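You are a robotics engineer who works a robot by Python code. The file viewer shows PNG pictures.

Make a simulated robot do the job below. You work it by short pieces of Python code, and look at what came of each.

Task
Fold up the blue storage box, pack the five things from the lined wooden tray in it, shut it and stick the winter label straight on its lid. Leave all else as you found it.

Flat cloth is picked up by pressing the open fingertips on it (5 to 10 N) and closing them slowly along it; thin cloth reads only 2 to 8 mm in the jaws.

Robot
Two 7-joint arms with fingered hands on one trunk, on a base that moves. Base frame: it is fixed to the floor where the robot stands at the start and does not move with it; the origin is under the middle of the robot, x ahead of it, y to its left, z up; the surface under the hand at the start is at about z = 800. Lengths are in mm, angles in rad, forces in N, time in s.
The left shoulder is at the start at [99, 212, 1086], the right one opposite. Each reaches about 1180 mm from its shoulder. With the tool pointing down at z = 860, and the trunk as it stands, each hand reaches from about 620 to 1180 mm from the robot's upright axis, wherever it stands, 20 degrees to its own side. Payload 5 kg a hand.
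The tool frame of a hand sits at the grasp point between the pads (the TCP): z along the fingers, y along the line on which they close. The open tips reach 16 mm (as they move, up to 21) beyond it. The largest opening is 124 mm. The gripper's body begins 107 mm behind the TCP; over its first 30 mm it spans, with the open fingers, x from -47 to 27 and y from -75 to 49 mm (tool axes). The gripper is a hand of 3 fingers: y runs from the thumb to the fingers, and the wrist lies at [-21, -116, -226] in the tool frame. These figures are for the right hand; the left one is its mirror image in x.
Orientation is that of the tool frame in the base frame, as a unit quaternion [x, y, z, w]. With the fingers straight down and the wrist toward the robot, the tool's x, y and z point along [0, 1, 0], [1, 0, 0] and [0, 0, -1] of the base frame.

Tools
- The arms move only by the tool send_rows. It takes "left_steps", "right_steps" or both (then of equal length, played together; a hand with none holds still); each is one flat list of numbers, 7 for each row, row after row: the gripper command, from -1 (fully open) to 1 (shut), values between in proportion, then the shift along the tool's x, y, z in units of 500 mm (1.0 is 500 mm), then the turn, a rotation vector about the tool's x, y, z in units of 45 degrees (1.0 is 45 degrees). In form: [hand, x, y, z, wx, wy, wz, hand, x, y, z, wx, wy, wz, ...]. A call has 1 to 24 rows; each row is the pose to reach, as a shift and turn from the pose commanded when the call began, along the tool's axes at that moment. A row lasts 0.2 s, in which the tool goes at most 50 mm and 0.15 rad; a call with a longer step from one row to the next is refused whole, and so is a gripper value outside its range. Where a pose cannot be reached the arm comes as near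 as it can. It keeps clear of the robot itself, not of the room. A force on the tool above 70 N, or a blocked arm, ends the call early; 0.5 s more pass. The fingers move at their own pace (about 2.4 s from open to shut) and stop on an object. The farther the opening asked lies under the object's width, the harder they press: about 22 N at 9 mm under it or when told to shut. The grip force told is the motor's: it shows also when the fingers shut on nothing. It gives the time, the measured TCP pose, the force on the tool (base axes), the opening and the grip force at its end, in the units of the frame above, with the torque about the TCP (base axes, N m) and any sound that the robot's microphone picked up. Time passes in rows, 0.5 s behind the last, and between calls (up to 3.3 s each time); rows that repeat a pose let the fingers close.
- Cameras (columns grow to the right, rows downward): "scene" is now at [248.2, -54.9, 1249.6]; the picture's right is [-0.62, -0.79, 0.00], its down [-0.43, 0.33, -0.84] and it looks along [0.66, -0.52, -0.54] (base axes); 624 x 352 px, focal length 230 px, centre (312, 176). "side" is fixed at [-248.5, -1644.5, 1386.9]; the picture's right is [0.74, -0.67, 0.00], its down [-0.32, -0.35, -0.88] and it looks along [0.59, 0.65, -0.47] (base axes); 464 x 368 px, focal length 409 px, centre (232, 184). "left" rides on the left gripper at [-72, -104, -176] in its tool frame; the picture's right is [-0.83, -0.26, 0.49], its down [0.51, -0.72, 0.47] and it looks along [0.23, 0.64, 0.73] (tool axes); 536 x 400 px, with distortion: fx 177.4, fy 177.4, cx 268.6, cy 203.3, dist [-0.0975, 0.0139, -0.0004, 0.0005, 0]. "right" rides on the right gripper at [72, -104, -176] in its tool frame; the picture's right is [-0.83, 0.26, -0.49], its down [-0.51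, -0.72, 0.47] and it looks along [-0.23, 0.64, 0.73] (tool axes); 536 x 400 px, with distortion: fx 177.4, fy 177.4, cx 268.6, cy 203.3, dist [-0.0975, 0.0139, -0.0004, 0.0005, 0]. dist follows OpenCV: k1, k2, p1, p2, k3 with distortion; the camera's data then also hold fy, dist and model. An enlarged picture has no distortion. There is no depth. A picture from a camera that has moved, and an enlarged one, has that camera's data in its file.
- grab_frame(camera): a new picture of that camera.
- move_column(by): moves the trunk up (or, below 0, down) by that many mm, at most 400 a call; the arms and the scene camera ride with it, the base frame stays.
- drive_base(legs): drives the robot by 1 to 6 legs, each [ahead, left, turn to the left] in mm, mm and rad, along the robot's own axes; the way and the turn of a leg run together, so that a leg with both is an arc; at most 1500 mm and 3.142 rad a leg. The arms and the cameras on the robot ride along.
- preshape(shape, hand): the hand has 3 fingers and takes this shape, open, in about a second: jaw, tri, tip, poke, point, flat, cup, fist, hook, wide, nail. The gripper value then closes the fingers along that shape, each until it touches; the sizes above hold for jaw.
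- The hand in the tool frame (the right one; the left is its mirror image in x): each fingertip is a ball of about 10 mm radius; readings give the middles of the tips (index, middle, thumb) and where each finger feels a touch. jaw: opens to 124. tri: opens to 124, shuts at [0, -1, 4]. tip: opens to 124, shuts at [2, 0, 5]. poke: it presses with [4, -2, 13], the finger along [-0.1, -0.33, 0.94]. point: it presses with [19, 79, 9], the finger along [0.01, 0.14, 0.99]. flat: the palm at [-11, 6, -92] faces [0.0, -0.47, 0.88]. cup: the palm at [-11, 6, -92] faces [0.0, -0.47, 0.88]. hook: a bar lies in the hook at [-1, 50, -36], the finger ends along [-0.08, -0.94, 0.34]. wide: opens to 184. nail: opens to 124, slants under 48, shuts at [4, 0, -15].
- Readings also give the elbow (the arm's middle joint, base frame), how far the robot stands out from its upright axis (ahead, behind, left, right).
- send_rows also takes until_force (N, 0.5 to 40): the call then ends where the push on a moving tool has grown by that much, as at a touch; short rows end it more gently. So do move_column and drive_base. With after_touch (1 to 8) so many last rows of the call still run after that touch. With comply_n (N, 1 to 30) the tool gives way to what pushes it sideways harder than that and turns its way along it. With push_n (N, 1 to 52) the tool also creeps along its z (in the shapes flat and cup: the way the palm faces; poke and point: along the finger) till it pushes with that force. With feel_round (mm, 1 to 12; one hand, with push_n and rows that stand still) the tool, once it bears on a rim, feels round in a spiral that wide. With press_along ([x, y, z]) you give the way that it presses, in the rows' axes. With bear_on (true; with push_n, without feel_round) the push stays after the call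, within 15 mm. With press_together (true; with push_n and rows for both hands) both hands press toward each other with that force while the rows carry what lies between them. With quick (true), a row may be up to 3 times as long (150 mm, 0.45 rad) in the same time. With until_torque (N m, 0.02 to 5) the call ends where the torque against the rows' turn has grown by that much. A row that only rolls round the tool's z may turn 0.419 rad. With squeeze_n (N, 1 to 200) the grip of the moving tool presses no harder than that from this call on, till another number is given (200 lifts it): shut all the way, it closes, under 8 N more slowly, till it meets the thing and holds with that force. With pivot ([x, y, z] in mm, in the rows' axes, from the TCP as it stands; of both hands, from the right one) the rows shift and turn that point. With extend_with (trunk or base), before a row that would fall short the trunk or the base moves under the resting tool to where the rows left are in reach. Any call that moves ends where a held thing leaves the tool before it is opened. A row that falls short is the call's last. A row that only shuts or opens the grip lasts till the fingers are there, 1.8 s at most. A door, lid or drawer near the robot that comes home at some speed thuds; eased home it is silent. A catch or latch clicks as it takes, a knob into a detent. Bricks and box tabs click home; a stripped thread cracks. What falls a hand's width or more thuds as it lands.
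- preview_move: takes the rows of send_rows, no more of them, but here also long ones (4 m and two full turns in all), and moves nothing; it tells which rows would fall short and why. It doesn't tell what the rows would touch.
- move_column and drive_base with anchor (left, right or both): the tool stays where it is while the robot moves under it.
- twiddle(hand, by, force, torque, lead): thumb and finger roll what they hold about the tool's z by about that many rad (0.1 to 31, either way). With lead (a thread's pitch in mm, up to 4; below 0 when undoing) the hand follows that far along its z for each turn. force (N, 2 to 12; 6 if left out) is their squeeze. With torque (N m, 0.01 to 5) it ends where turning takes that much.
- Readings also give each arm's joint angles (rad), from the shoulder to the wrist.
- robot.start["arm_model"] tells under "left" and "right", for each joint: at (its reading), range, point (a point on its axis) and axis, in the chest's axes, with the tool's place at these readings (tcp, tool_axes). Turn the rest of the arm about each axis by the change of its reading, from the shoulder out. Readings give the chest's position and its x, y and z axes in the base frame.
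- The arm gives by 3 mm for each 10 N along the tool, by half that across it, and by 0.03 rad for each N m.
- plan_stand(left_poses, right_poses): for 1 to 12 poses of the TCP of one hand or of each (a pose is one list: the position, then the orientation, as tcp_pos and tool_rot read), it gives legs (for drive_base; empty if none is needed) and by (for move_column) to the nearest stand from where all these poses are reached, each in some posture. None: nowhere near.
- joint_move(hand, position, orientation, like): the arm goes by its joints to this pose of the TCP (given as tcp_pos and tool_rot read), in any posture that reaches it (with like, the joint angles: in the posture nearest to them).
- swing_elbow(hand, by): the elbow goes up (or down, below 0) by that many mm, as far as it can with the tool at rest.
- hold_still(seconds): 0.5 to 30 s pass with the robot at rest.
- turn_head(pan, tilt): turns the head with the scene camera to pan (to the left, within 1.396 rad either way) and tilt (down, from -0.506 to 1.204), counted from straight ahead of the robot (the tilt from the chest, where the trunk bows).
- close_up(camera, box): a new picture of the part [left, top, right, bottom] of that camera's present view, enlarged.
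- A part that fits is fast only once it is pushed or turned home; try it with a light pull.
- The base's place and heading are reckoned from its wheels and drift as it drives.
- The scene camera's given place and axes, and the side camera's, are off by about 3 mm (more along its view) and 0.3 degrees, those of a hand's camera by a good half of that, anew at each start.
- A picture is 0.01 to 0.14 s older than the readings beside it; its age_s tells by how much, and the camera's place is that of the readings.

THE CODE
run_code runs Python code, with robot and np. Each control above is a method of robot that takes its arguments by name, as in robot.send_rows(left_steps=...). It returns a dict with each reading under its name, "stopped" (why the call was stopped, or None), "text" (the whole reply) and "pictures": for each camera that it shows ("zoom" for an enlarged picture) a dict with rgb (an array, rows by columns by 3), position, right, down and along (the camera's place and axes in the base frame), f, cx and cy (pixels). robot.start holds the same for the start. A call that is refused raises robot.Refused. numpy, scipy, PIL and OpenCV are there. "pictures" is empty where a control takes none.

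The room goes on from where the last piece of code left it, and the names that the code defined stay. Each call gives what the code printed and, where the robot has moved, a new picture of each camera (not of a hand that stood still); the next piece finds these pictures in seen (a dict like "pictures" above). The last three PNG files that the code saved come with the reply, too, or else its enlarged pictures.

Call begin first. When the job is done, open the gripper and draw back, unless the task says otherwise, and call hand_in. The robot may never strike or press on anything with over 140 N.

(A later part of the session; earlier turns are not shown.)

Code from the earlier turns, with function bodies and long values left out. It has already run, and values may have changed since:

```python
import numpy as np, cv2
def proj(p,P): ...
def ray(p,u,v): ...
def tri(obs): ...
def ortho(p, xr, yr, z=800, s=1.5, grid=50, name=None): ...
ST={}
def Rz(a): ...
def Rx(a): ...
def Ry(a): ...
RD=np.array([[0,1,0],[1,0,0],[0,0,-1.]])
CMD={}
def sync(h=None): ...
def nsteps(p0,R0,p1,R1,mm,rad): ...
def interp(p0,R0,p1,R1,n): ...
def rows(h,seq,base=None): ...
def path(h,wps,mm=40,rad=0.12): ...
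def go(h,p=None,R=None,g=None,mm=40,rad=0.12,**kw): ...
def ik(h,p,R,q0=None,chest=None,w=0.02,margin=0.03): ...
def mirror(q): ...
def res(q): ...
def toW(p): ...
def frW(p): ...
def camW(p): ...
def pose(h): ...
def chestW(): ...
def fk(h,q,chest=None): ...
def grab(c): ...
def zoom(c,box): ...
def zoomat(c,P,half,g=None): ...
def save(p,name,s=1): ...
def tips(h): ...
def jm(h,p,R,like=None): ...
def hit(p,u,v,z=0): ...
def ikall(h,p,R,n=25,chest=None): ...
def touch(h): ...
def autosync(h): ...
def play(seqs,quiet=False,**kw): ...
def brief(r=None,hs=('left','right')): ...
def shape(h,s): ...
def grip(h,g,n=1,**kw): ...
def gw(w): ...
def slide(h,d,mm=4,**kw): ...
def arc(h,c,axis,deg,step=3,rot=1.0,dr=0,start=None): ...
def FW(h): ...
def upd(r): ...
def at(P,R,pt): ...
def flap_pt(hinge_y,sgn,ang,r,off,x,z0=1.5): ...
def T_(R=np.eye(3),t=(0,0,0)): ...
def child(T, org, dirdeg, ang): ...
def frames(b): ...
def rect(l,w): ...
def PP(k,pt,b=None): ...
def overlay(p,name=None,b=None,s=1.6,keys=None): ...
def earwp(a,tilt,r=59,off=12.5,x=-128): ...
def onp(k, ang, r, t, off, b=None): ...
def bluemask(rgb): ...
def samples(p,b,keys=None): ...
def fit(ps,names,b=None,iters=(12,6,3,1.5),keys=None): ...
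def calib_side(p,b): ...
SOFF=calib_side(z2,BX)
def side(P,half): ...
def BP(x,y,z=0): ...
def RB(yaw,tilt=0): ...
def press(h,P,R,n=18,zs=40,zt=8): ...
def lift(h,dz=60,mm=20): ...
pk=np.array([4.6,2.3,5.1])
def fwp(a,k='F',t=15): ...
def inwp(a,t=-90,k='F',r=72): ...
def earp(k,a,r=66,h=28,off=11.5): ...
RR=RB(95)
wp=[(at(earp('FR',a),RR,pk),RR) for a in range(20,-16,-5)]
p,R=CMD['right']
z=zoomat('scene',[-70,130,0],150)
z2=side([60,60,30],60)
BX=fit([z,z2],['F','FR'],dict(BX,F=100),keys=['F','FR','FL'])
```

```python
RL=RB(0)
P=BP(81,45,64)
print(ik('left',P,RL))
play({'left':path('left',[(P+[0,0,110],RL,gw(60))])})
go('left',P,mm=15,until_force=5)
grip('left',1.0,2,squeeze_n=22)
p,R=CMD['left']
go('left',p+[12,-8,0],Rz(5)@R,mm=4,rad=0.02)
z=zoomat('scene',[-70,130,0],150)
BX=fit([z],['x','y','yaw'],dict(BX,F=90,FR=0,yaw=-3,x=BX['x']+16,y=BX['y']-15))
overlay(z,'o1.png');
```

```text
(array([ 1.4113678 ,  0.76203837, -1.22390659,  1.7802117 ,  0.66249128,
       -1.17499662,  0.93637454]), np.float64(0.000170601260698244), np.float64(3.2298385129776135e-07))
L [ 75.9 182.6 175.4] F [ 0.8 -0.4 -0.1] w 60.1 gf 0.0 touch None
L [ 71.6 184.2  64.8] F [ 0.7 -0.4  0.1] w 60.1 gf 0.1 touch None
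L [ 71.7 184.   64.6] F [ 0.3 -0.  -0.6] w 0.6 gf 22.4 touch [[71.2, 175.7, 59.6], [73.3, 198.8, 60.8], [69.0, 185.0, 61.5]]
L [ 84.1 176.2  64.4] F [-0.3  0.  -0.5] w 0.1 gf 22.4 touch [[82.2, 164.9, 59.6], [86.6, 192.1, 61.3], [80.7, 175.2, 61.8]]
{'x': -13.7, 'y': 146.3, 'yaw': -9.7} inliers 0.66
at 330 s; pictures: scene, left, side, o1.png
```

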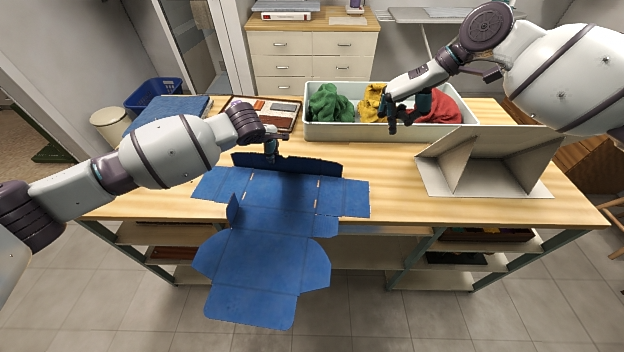

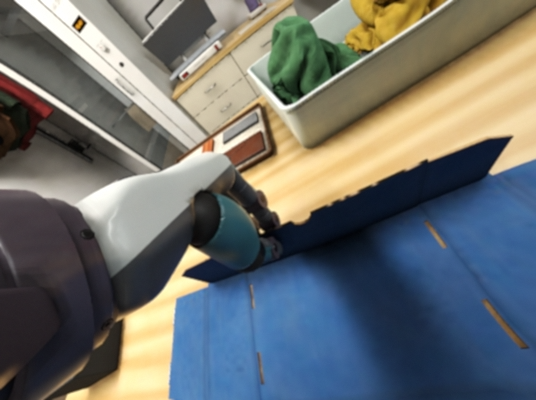

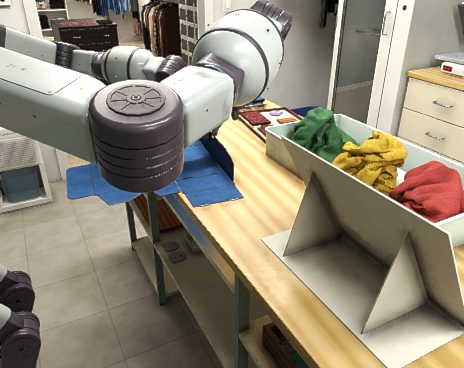

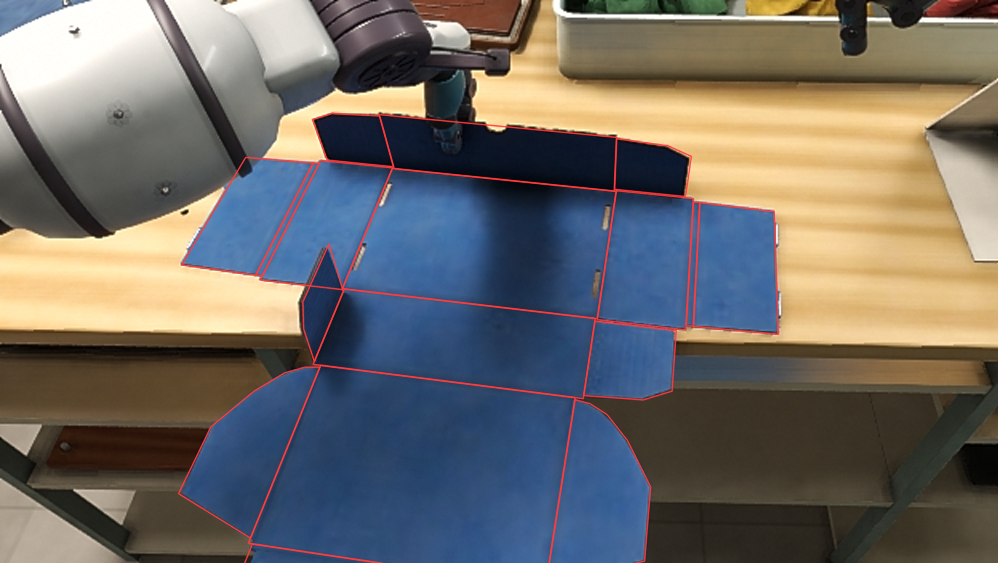

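```python
grip('left',gw(70),2)
lift('left',100)
z=zoomat('scene',[-70,130,0],150)
BX=fit([z],['x','y','yaw'])
RL=RB(-90,-1)
play({'left':path('left',[(BP(35,15,150),RL,-1.0)])+[(BP(35,15,150),RL,-1.0)]*2})
go('left',BP(35,15,40),mm=20)
go('left',BP(53,15,26),mm=4)
press('left',BP(53,15),RL,n=22,zs=26)
z=zoomat('scene',[-70,130,0],150);z2=side([60,60,30],60)
BX=fit([z],['x','y','yaw'])
BX=fit([z2],['F'],keys=['F','FR','FL'])
overlay(z,'o1.png');overlay(z2,'o2.png');
```

```text
L [ 84.2 175.8  64.4] F [-0.   0.7  0.3] w 68.3 gf 0.0 touch None
L [ 83.8 176.6 163.9] F [0.3 1.1 0.6] w 68.3 gf 0.0 touch None
{'x': -12.8, 'y': 145.9, 'yaw': -9.6} inliers 0.68
L [ 26.  153.3 149.8] F [ 1.2 -0.2  0.1] w 117.1 gf 0.0 touch None
L [ 23.4 155.5  40.2] F [ 0.1 -0.5  0.1] w 117.1 gf 0.2 touch None
L [ 39.7 152.6  26.7] F [-0.   0.6 -0.7] w 117.1 gf 0.1 touch None
L [ 43.3 152.5  14.6] F [-1.8  7.2 23.5] w 113.5 gf 0.1 touch [None, [39.8, 75.1, 1.2], [52.2, 231.8, 1.1]]
{'x': -12.6, 'y': 145.7, 'yaw': -9.6} inliers 0.62
{'F': 92.1} inliers 0.15
at 348 s; pictures: scene, left, side, o1.png, o2.png
```

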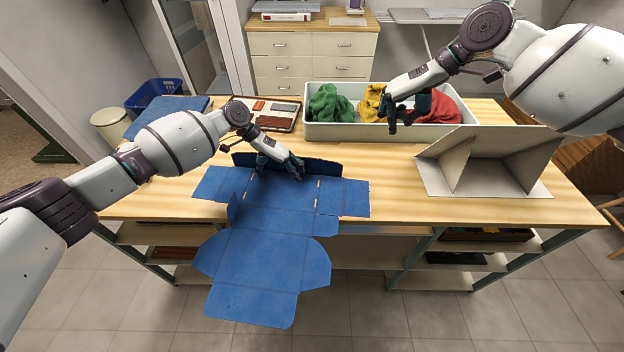

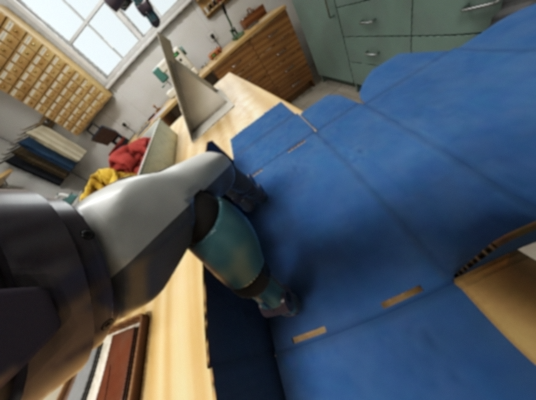

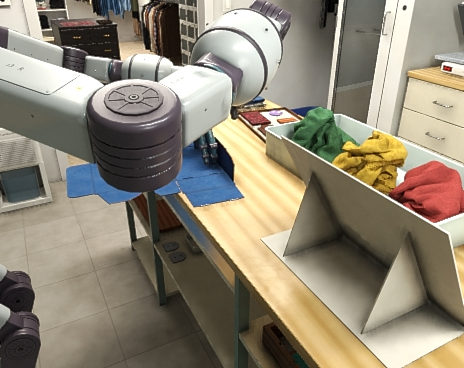

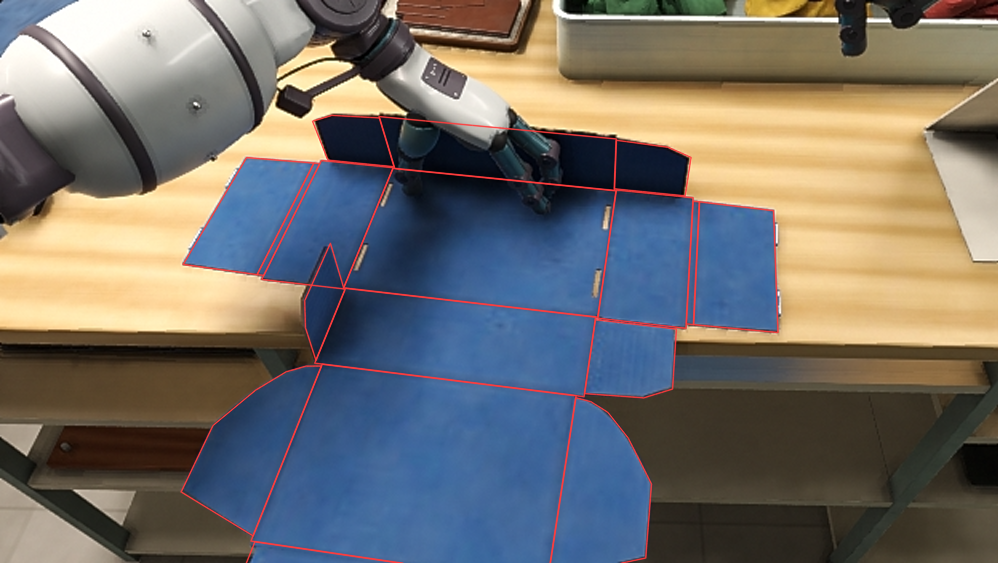

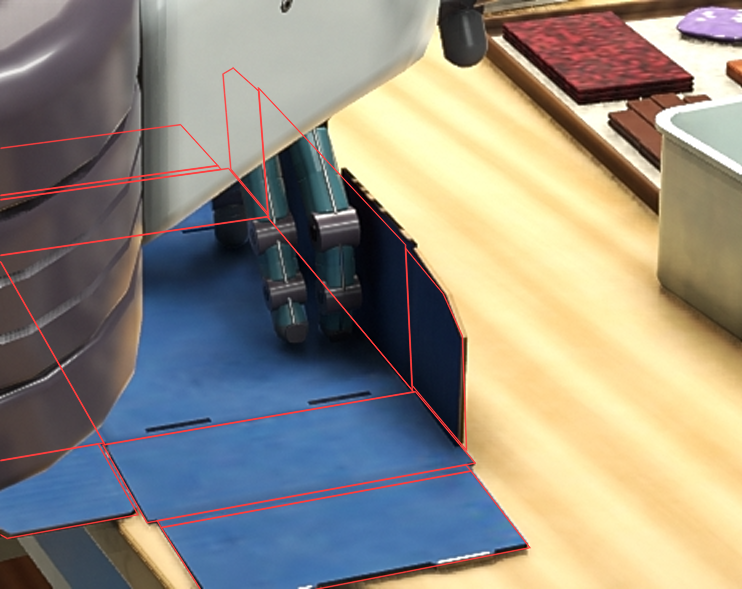

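```python
lift('left',14)
press('left',BP(53,43),RL,n=22,zs=26)
BX['F']=90
RR=RB(95,-18)
p=at(earp('FR',-12),RR,pk)
play({'right':path('right',[(p+[0,0,130],RR),(p,RR)],mm=30)})
def swing(h,k,R,pt,segs,lim=4,**kw):
    for a0,a1 in segs:
        wp=[(at(earp(k,a,**kw),R,pt),R) for a in np.linspace(a0,a1,int(abs(a1-a0)/4)+1)]
        r=play({h:path(h,wp,mm=8)+[wp[-1]]*4});print(a1,FW(h).round(2))
        if np.linalg.norm(FW(h))>lim: return False
    return True
swing('right','FR',RR,pk,[(-8,20),(24,45),(48,80),(84,118)])
z=zoomat('scene',[40,40,30],50);overlay(z,'o1.png',dict(BX,FR=120));
```

```text
L [ 42.5 152.4  18.1] F [-0.   0.5  0. ] w 119.4 gf 0.1 touch None
L [ 48.2 178.6  15.9] F [-1.   4.8 22.5] w 116.1 gf 0.0 touch [None, [46.2, 102.5, 3.2], [59.1, 255.0, 2.7]]
R [ 67.6 -61.7  34.1] F [-0.3  0.6 -1.2] w 0.0 gf 0.0 touch None
R [ 29.8 -58.9  33.9] F [ 1.8 -0.7 -0.6] w 0.0 gf 0.0 touch [[13.5, -48.3, 73.2], None, None]
20 [ 0.91 -0.61  0.34]
R [  8.6 -46.9  33.2] F [  4.1 -10.1  -0.6] w 0.0 gf 0.0 touch [None, [21.2, -13.8, 78.5], None]
45 [ 4.38 -7.8   0.38]
at 367 s; pictures: scene, right, left, side, o1.png
```

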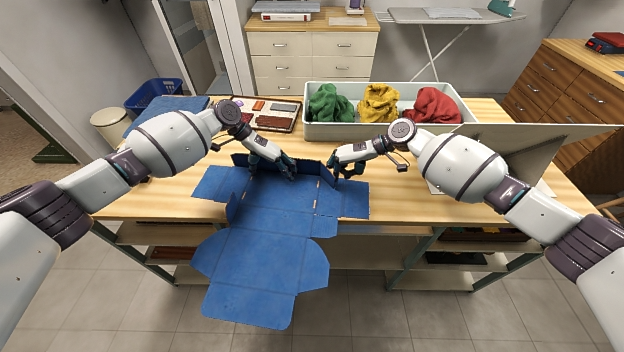

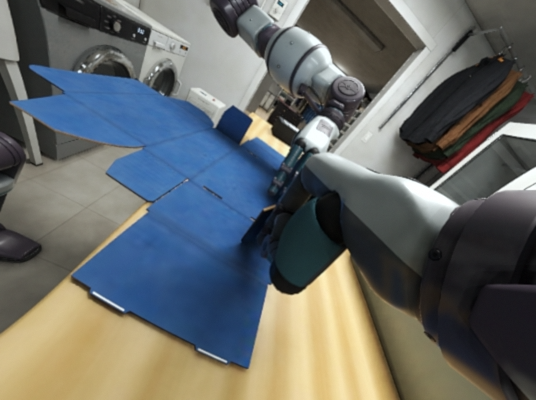

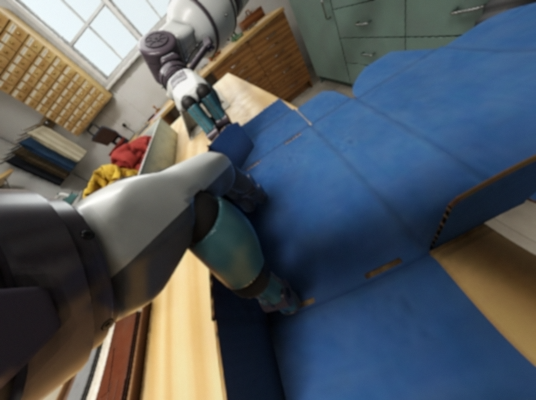

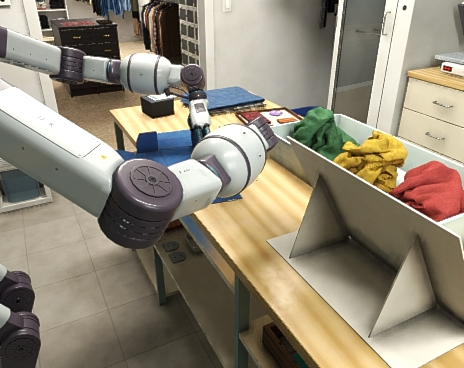

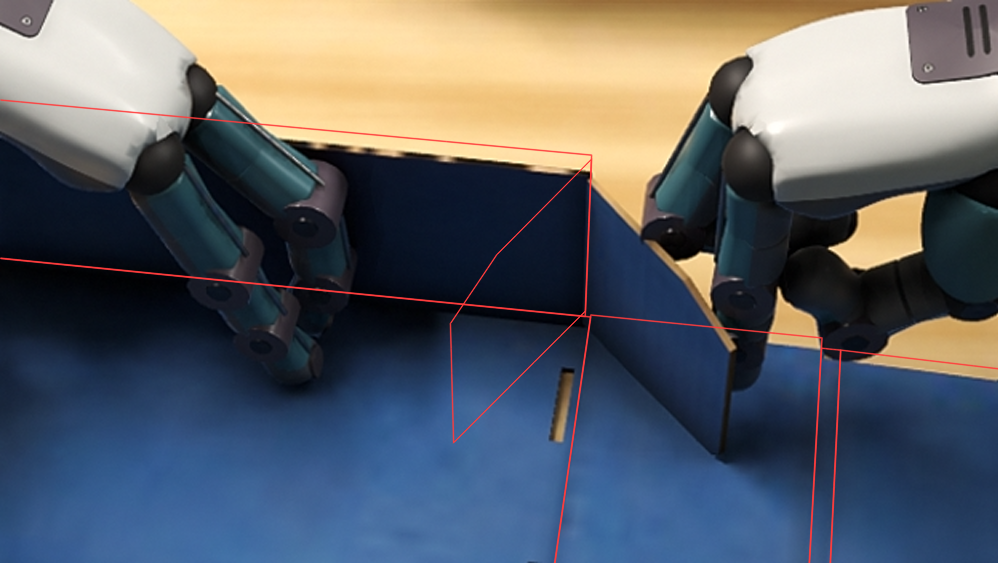

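```python
print(toW(ST['right_elbow']).round(),fk('right',ST['right_joint angles'])[2].round())
sync('right');p,R=CMD['right']
play({'right':path('right',[(p+[6,-4,10],None),(p+[8,-4,100],None),([-20,-120,300],Rz(80)@RD)],mm=20)})
g=grab('side');a0=robot.start['pictures']['side']['rgb']
save(np.hstack([a0,g['rgb'],np.clip(np.abs(a0.astype(int)-g['rgb'])*2,0,255).astype(np.uint8)]),'o1.png')
```

```text
[-366. -455.  245.] [[-654.  -66.  481.]
 [-657. -150.  481.]
 [-579. -248.  410.]
 [-369. -454.  246.]
 [-236. -400.  223.]
 [  12. -230.  211.]
 [  16. -185.  180.]]
R [ -21.4 -113.6  301. ] F [-0.   1.2 -0.9] w 0.0 gf 0.0 touch None
at 374 s; pictures: scene, right, side, o1.png
```

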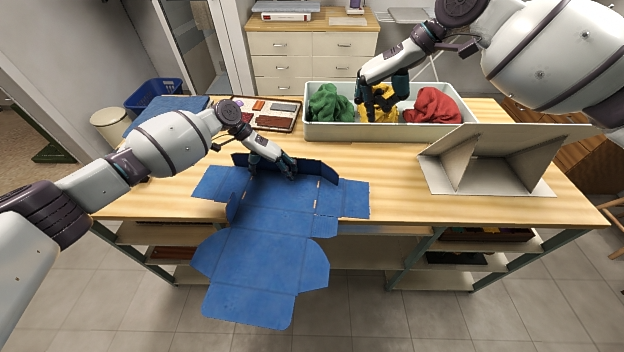

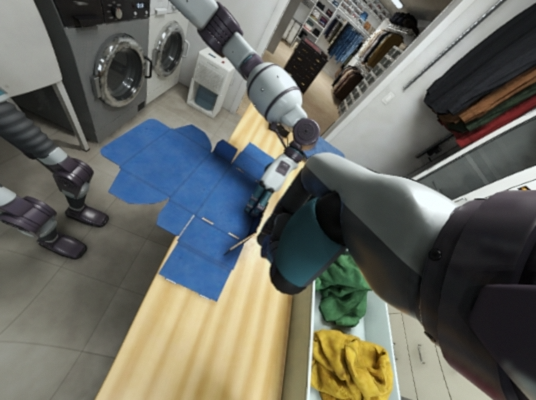

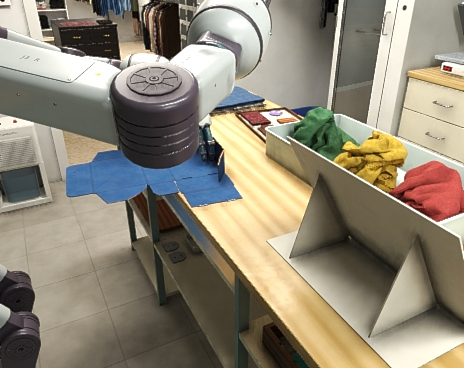

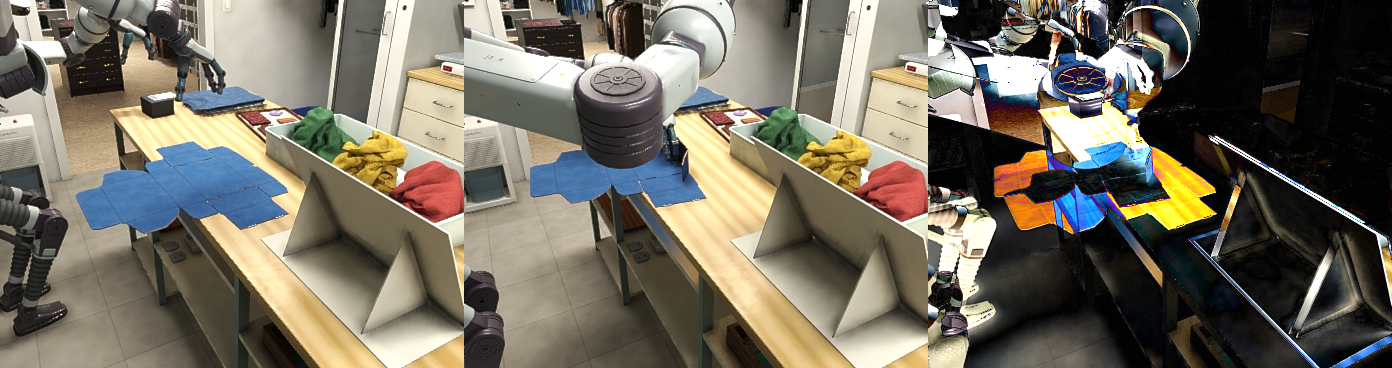

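```python
zs=zoom('side',[255,120,464,290]);zs['position']=zs['position']+SOFF
zc=zoom('scene',[410,100,624,220]);save(zs,'o1.png',1.5);save(zc,'o2.png',1.5)
r=upd(robot.swing_elbow(hand='right',by=120));print(toW(ST['right_elbow']).round(),ST['right_joint angles'])
```

```text
[-351. -520.  521.] [2.121, 0.925, -1.663, 1.758, 2.059, -1.065, -0.717]
at 380 s; pictures: scene, side, o1.png, o2.png
```

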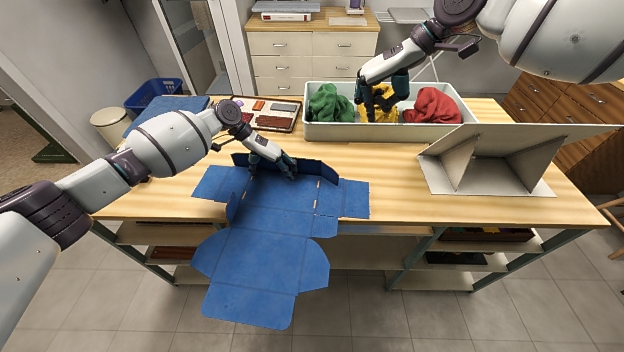

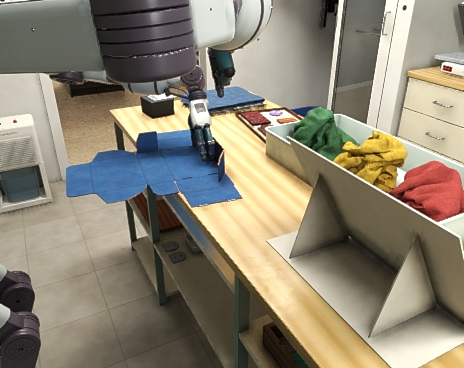

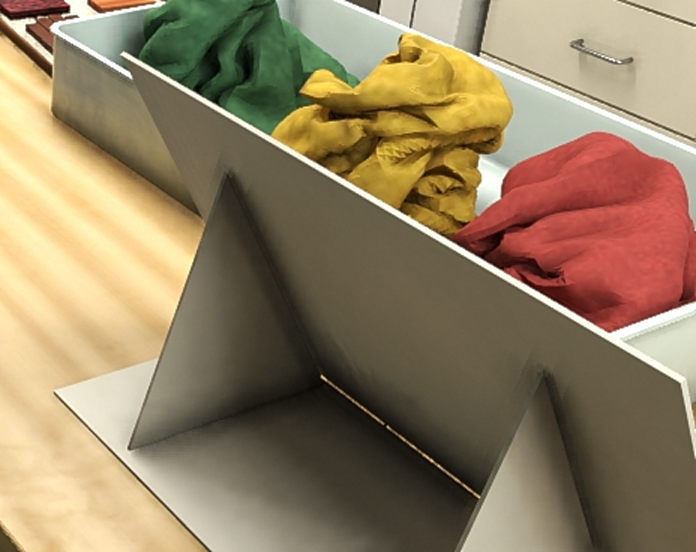

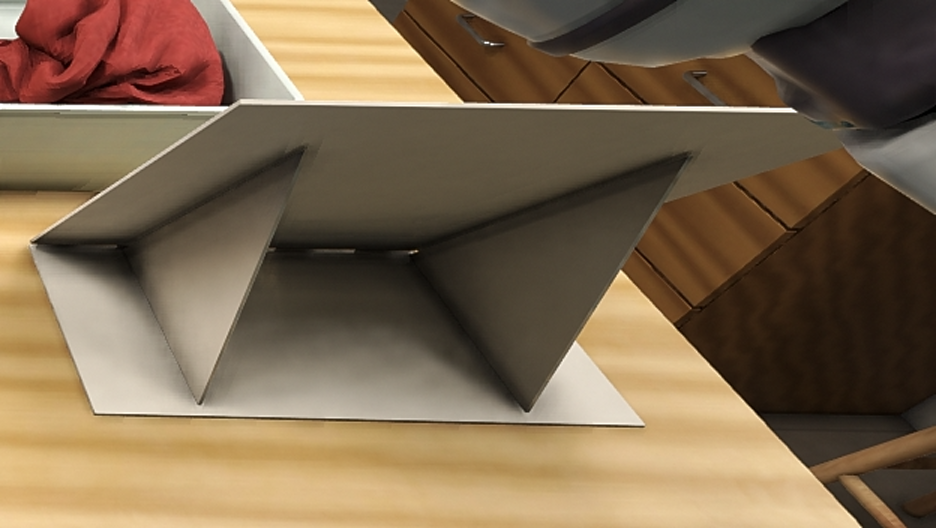

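```python
E1,e=tri([(zs,124/1.5,53/1.5),(zc,240/1.5,100/1.5)]);print(E1.round(),e)
E0=hit(zc,31/1.5,242/1.5,2);E2=hit(zc,93/1.5,414/1.5,2);E3=hit(zc,645/1.5,426/1.5,2);print(E0.round(),E2.round(),E3.round())
s0=camW(robot.start['pictures']['side']);s1=grab('side');print(hit(s0,261,238).round(),hit(s1,267,239).round())
OBS={'stand':([-110,-790,0],[125,-355,235]),'bin':([230,-700,0],[560,75,170]),'table':([-140,-900,-50],[640,760,0]),'disp':([30,610,0],[160,760,80])}
def clear(h,q=None,rad=(70,70,62,48)):
    q=ST[h+'_joint angles'] if q is None else q
    p,R,pts,_=fk(h,q);sx=1 if h=='right' else -1
    cam=p+R@np.array([72*sx,-104,-176.])
    segs=[(pts[1],pts[3],70),(pts[3],pts[5],72),(pts[5],p+R@np.array([-21*sx,-116,-226.]),50),(cam,cam,28)]
    out={}
    for n,(lo,hi) in OBS.items():
        m=1e9
        for a,b_,rr in segs:
            P=a+(b_-a)*np.linspace(0,1,15)[:,None]
            m=min(m,np.linalg.norm(np.maximum(0,np.maximum(np.array(lo)-P,P-np.array(hi))),axis=1).min()-rr)
        out[n]=int(m)
    return out
def check(h,wps):
    q=np.array(ST[h+'_joint angles']);worst={};err=0
    for s in path(h,wps,mm=60,rad=0.2):
        q,ep,er=ik(h,s[0],s[1],q);err=max(err,ep+er*300)
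        for k,v in clear(h,q).items(): worst[k]=min(v,worst.get(k,1e9))
    print('check',h,'err %.0f'%err,worst,q.round(2));return worst
print(clear('right'))
lift('left',14)
go('left',BP(62,43,24),mm=3)
press('left',BP(62,43),RL,n=22,zs=24)
z=zoomat('scene',[-70,130,0],150);z2=side([60,60,30],60)
BX=fit([z],['x','y','yaw'],dict(BX,FR=35))
BX=fit([z,z2],['F','FR'],dict(BX,F=82),keys=['F','FR','FL'])
overlay(z,'o1.png');overlay(z2,'o2.png');
RR=RB(95,0);check('right',[(at(earp('FR',10,h=55),RR,pk),RR)])
```

```text
[ -12. -369.  265.] [array([ 0.2, -0.4]), array([-0.1,  0.4])]
[ 140. -382.    2.] [ -54. -365.    2.] [ -80. -788.    2.]
[ -54. -355.    0.] [ -44. -366.    0.]
{'stand': 220, 'bin': 364, 'table': 449, 'disp': 881}
L [ 47.6 178.2  17.7] F [-0.8 -0.3  0.4] w 118.0 gf 0.1 touch None
L [ 55.  178.5  24.7] F [-1.1 -0.5  0.3] w 118.6 gf 0.1 touch None
L [ 55.8 177.4  16.3] F [-1.   2.5 21.6] w 118.9 gf 0.0 touch [None, [52.7, 101.4, 3.4], [67.7, 248.5, 3.7]]
{'x': -10.1, 'y': 146.8, 'yaw': -9.9} inliers 0.70
{'F': 111.7, 'FR': 17.6} inliers 0.27
check right err 0 {'stand': 49, 'bin': 154, 'table': 205, 'disp': 737} [ 1.81  0.72 -1.73  1.51  2.   -0.84 -0.97]
at 389 s; pictures: scene, left, side, o1.png, o2.png
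```

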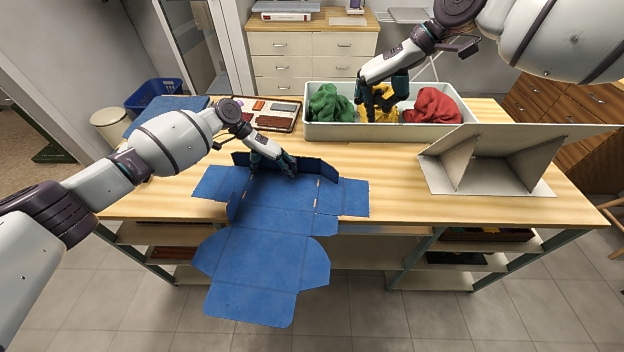

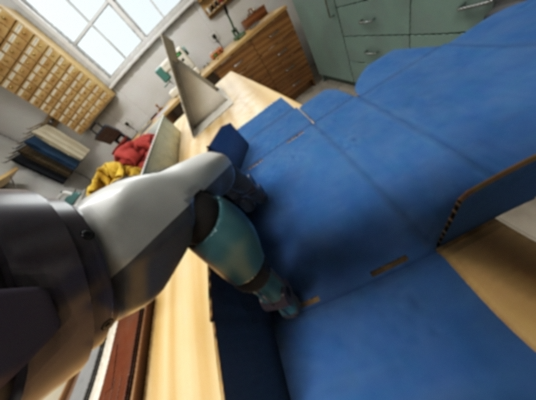

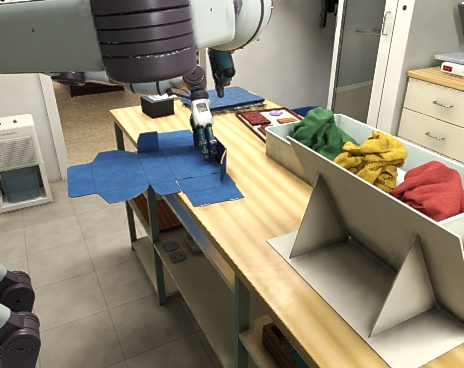

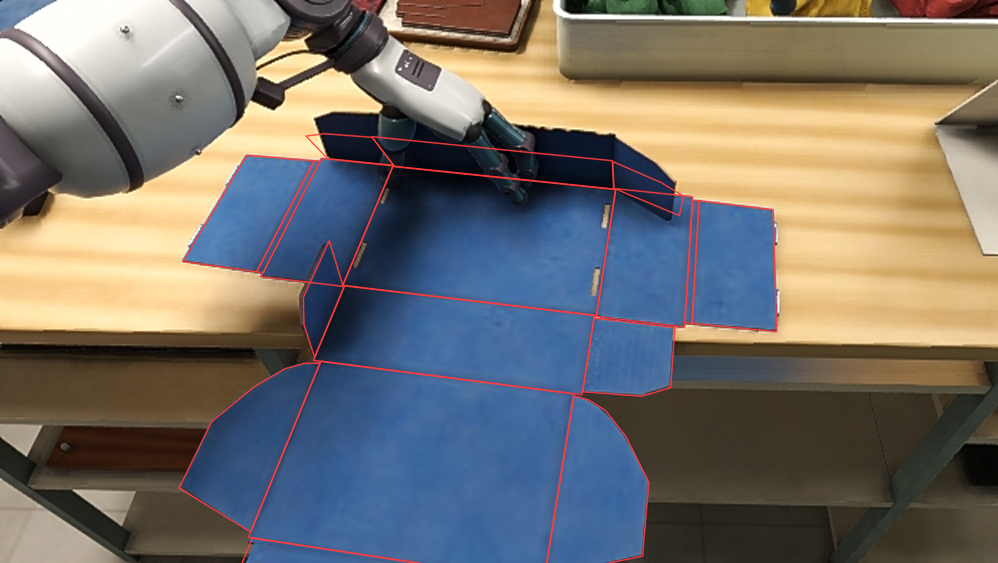

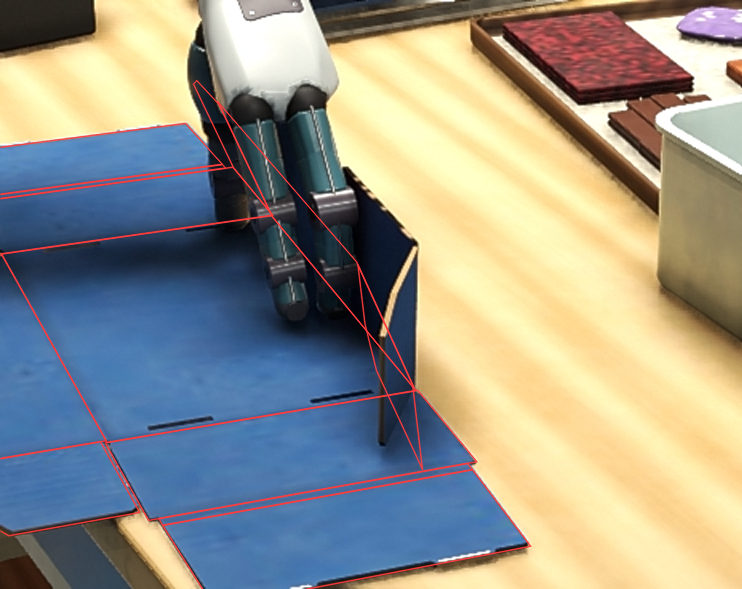

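```python
OBS['stand']=([-50,-790,0],[140,-365,268])
BX.update(F=89,FR=35)
p,R=pose('left');sync('left')
s=arc('left',[p[0],p[1],3],Rz(BX['yaw'])@np.array([0,1,0]),9,step=1.5)
play({'left':s+[s[-1]]*4},push_n=22,bear_on=True)
BX['F']=82
z2=side([60,60,30],45);overlay(z2,'o2.png');
RR=RB(95,6)
p=at(earp('FR',12,h=56,r=62),RR,pk)
check('right',[(p+[0,0,100],RR),(p,RR),(at(earp('FR',50,h=56),RR,pk),RR)])
```

```text
L [ 57.4 177.4  17.9] F [-2.3  2.3 21.9] w 114.2 gf 0.2 touch [None, [63.2, 98.9, 3.5], [76.5, 254.3, 3.7]]
check right err 0 {'stand': 61, 'bin': 139, 'table': 220, 'disp': 702} [ 1.88  0.67 -1.8   1.56  1.89 -0.86 -0.81]
at 393 s; pictures: scene, left, side, o2.png
```

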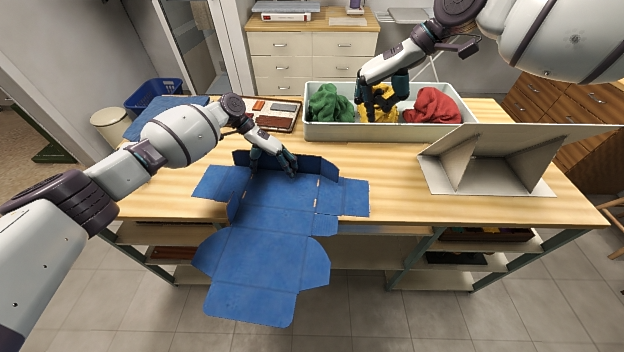

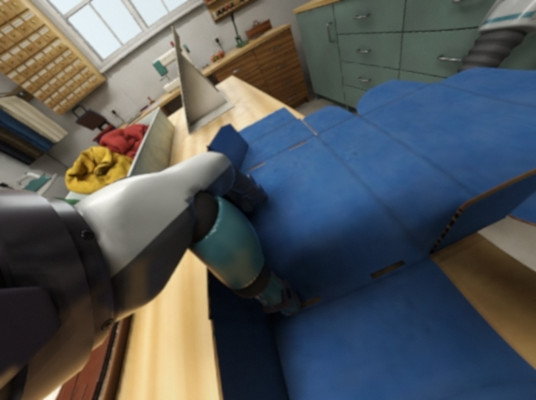

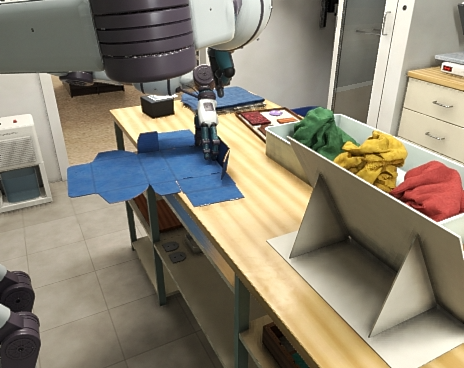

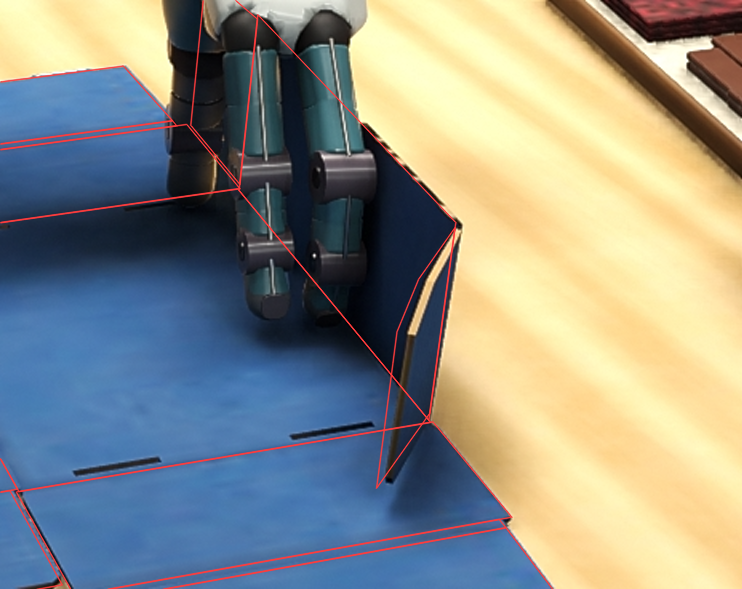

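```python
RR=RB(95,0)
p=at(earp('FR',8,h=56,r=60),RR,pk)
play({'right':path('right',[(p+[0,0,110],RR)],mm=30)});print(clear('right'))
play({'right':path('right',[(p,RR)],mm=15)});print(clear('right'))
swing('right','FR',RR,pk,[(12,45),(48,80),(84,112)],h=56,r=60) if False else None
def swing(hand,k,R,pt,segs,lim=4,**kw):
    for a0,a1 in segs:
        wp=[(at(earp(k,a,**kw),R,pt),R) for a in np.linspace(a0,a1,int(abs(a1-a0)/4)+1)]
        r=play({hand:path(hand,wp,mm=8)+[wp[-1]]*3});print(a1,FW(hand).round(2))
        if np.linalg.norm(FW(hand))>lim: return False
    return True
swing('right','FR',RR,pk,[(12,45),(48,80),(84,110)],h=56,r=60)
z=zoomat('scene',[40,40,30],50);overlay(z,'o1.png',dict(BX,FR=120));
```

```text
R [ 52.6 -55.3 171.3] F [ 0.1 -0.5 -0.4] w 0.0 gf 0.1 touch None
{'stand': 103, 'bin': 208, 'table': 319, 'disp': 771}
R [ 52.7 -56.1  62.6] F [ 0.8  0.5 -1. ] w 0.0 gf 0.1 touch None
{'stand': 40, 'bin': 130, 'table': 209, 'disp': 736}
R [ 18.9 -39.9  68.4] F [ 0.5 -0.5  0.4] w 0.0 gf 0.0 touch [[10.0, -21.2, 83.7], None, None]
45 [ 0.6  -0.65  0.79]
R [ 0.8 -6.3 72.3] F [-0.5 -1.2  0.7] w 0.0 gf 0.0 touch [[-1.7, 12.9, 81.6], None, None]
80 [-0.34 -0.56  0.36]
R [ 2.6 25.2 71.6] F [-0.  -1.4  0.4] w 0.0 gf 0.0 touch [[-0.6, 34.3, 91.3], None, None]
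110 [ 0.08 -0.36  0.88]
at 409 s; pictures: scene, right, side, o1.png
```

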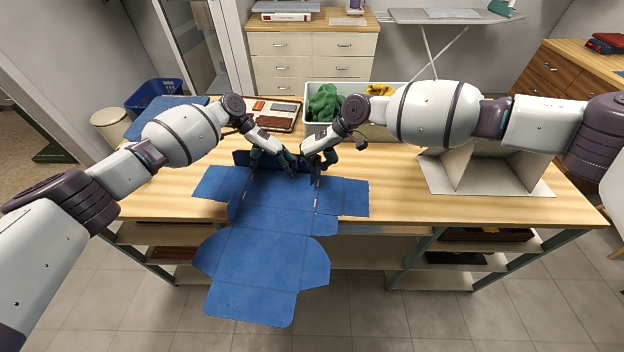

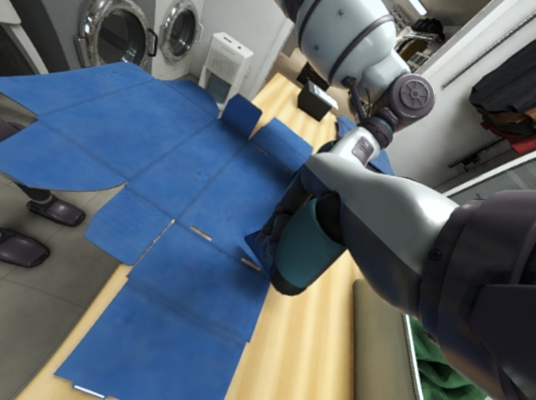

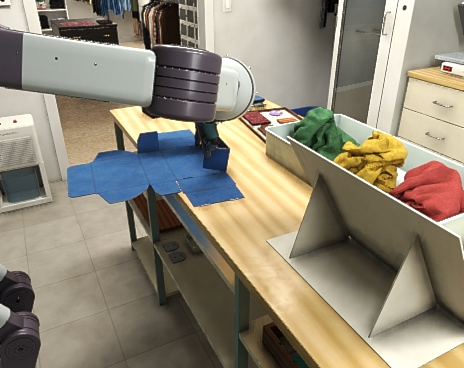

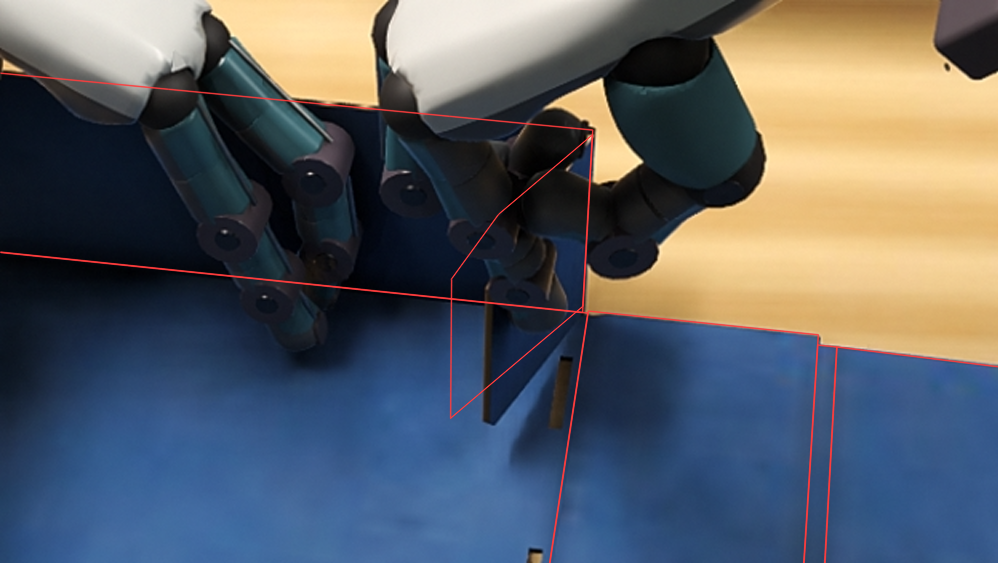

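```python
swing('right','FR',RR,pk,[(112,124)],h=56,r=60)
wp=[(at(earp('FR',a,h=56,r=60),RR,pk),RR) for a in range(120,55,-5)]
play({'right':path('right',wp,mm=8)});sync('right');p,R=CMD['right']
play({'right':path('right',[(p+[0,-10,90],None),([-20,-120,300],Rz(80)@RD)],mm=30)})
z=zoomat('scene',[40,40,30],50);overlay(z,'o1.png',dict(BX,FR=90));
```

```text
R [ 7.9 36.9 71.4] F [-0.6  1.   0.7] w 0.0 gf 0.0 touch [[11.6, 51.5, 78.0], None, None]
124 [-0.06 -0.24  0.41]
R [  8.9 -28.   69.3] F [ 0.3 -0.1 -0.1] w 0.0 gf 0.0 touch None
R [ -20.  -119.2  300.2] F [ 0.6 -0.4 -0.4] w 0.0 gf 0.1 touch None
at 421 s; pictures: scene, right, side, o1.png
```

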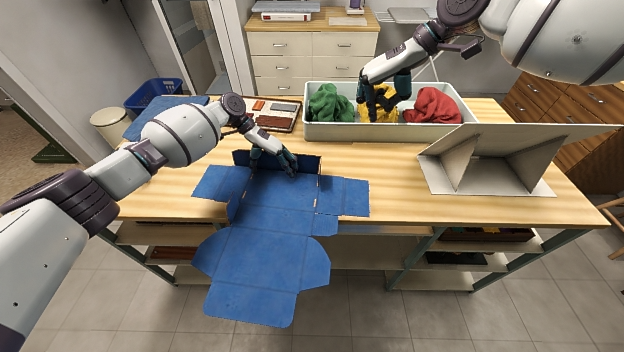

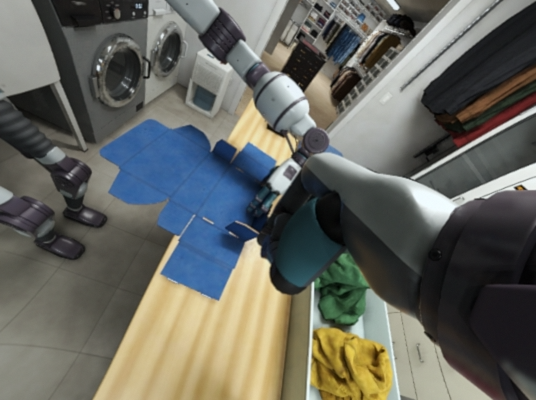

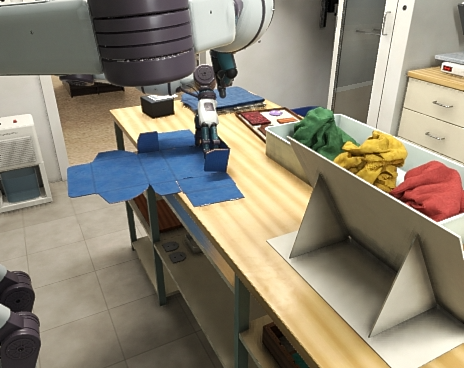

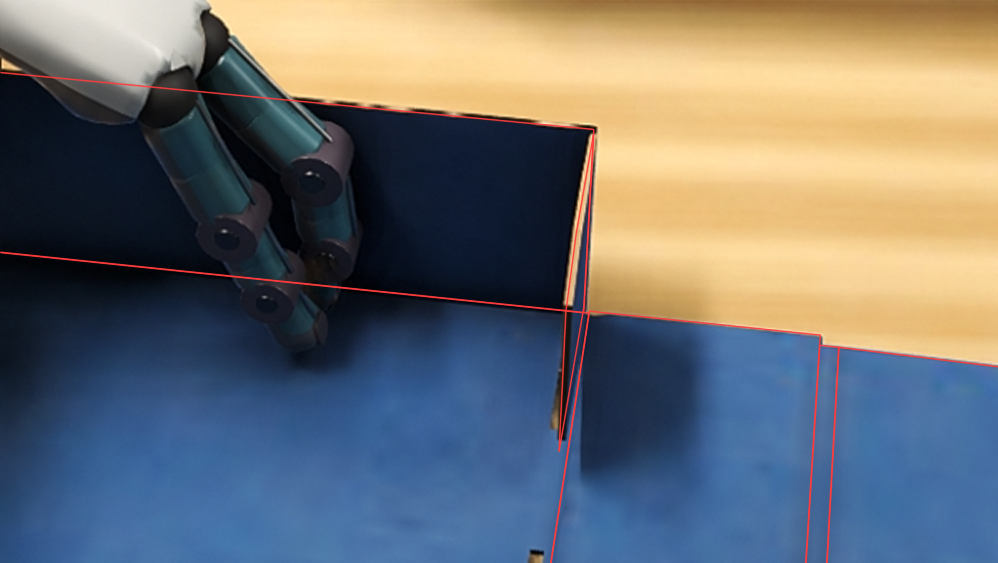

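```python
BX['FR']=90
sync('left');p,R=CMD['left']
go('left',p+[-3,0,10],mm=5);sync('left')
play({'left':path('left',[(p+[-25,0,30],None),(p+[-25,0,150],RB(-90)),([0,380,220],RB(-90))],mm=30)})
shape('left','poke');shape('right','jaw')
r=upd(robot.swing_elbow(hand='left',by=100));print(toW(ST['left_elbow']).round())
z=zoomat('scene',[-70,130,0],150)
BX=fit([z],['x','y','yaw'],dict(BX,F=90));overlay(z,'o1.png')
RR=RB(90,-1)
check('right',[(BP(40,-36,150),RR),(BP(40,-36,20),RR)])
play({'right':path('right',[(BP(40,-36,150),RR,gw(110))])})
go('right',BP(40,-36,30),mm=15,until_force=4)
go('right',BP(56,-36,24),mm=4)
press('right',BP(56,-36),RR,n=22,zs=24)
p,R=pose('right');sync('right')
s=arc('right',[p[0],p[1],3],Rz(BX['yaw'])@np.array([0,1,0]),11,step=1.5)
play({'right':s+[s[-1]]*4},push_n=22,bear_on=True)
z=zoomat('scene',[-70,130,0],150)
BX=fit([z],['x','y','yaw'],dict(BX,F=82));overlay(z,'o2.png')
z2=side([60,100,30],50);overlay(z2,'o3.png');
```

```text
L [ 57.3 175.1  18.8] F [ 1.4 -0.1  6.7] w 117.9 gf 0.1 touch [None, [66.1, 97.5, 2.3], None]
L [ -1.  377.4 221.3] F [-0.1  0.2 -0.8] w 123.6 gf 0.1 touch None
[-363.  665.  484.]
{'x': -9.7, 'y': 146.7, 'yaw': -9.9} inliers 0.70
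check right err 0 {'stand': 100, 'bin': 146, 'table': 166, 'disp': 576} [ 1.79  0.47 -1.8   1.47  1.82 -0.66 -0.63]
R [ 24.6 105.7 147.7] F [ 0.  -0.7 -1.1] w 109.6 gf 0.2 touch None
R [ 22.2 104.6  31.5] F [-0.1 -0.   0.6] w 109.6 gf 0.1 touch None
R [ 38.5 101.8  24.5] F [-0.3 -0.6  0. ] w 109.6 gf 0.1 touch None
R [ 39.2 102.3  17.3] F [ 0.7 -0.4 22.3] w 112.2 gf 0.0 touch [None, [61.7, 166.5, 3.0], [24.1, 31.6, 2.7]]
R [ 42.9 102.6  19.3] F [ 0.  -1.1 22.1] w 109.9 gf 2.6 touch [None, [71.6, 164.7, 3.1], [33.6, 30.1, 4.2]]
{'x': -10.1, 'y': 146.6, 'yaw': -9.9} inliers 0.64
at 448 s; pictures: scene, right, left, side, o1.png, o2.png, o3.png
```

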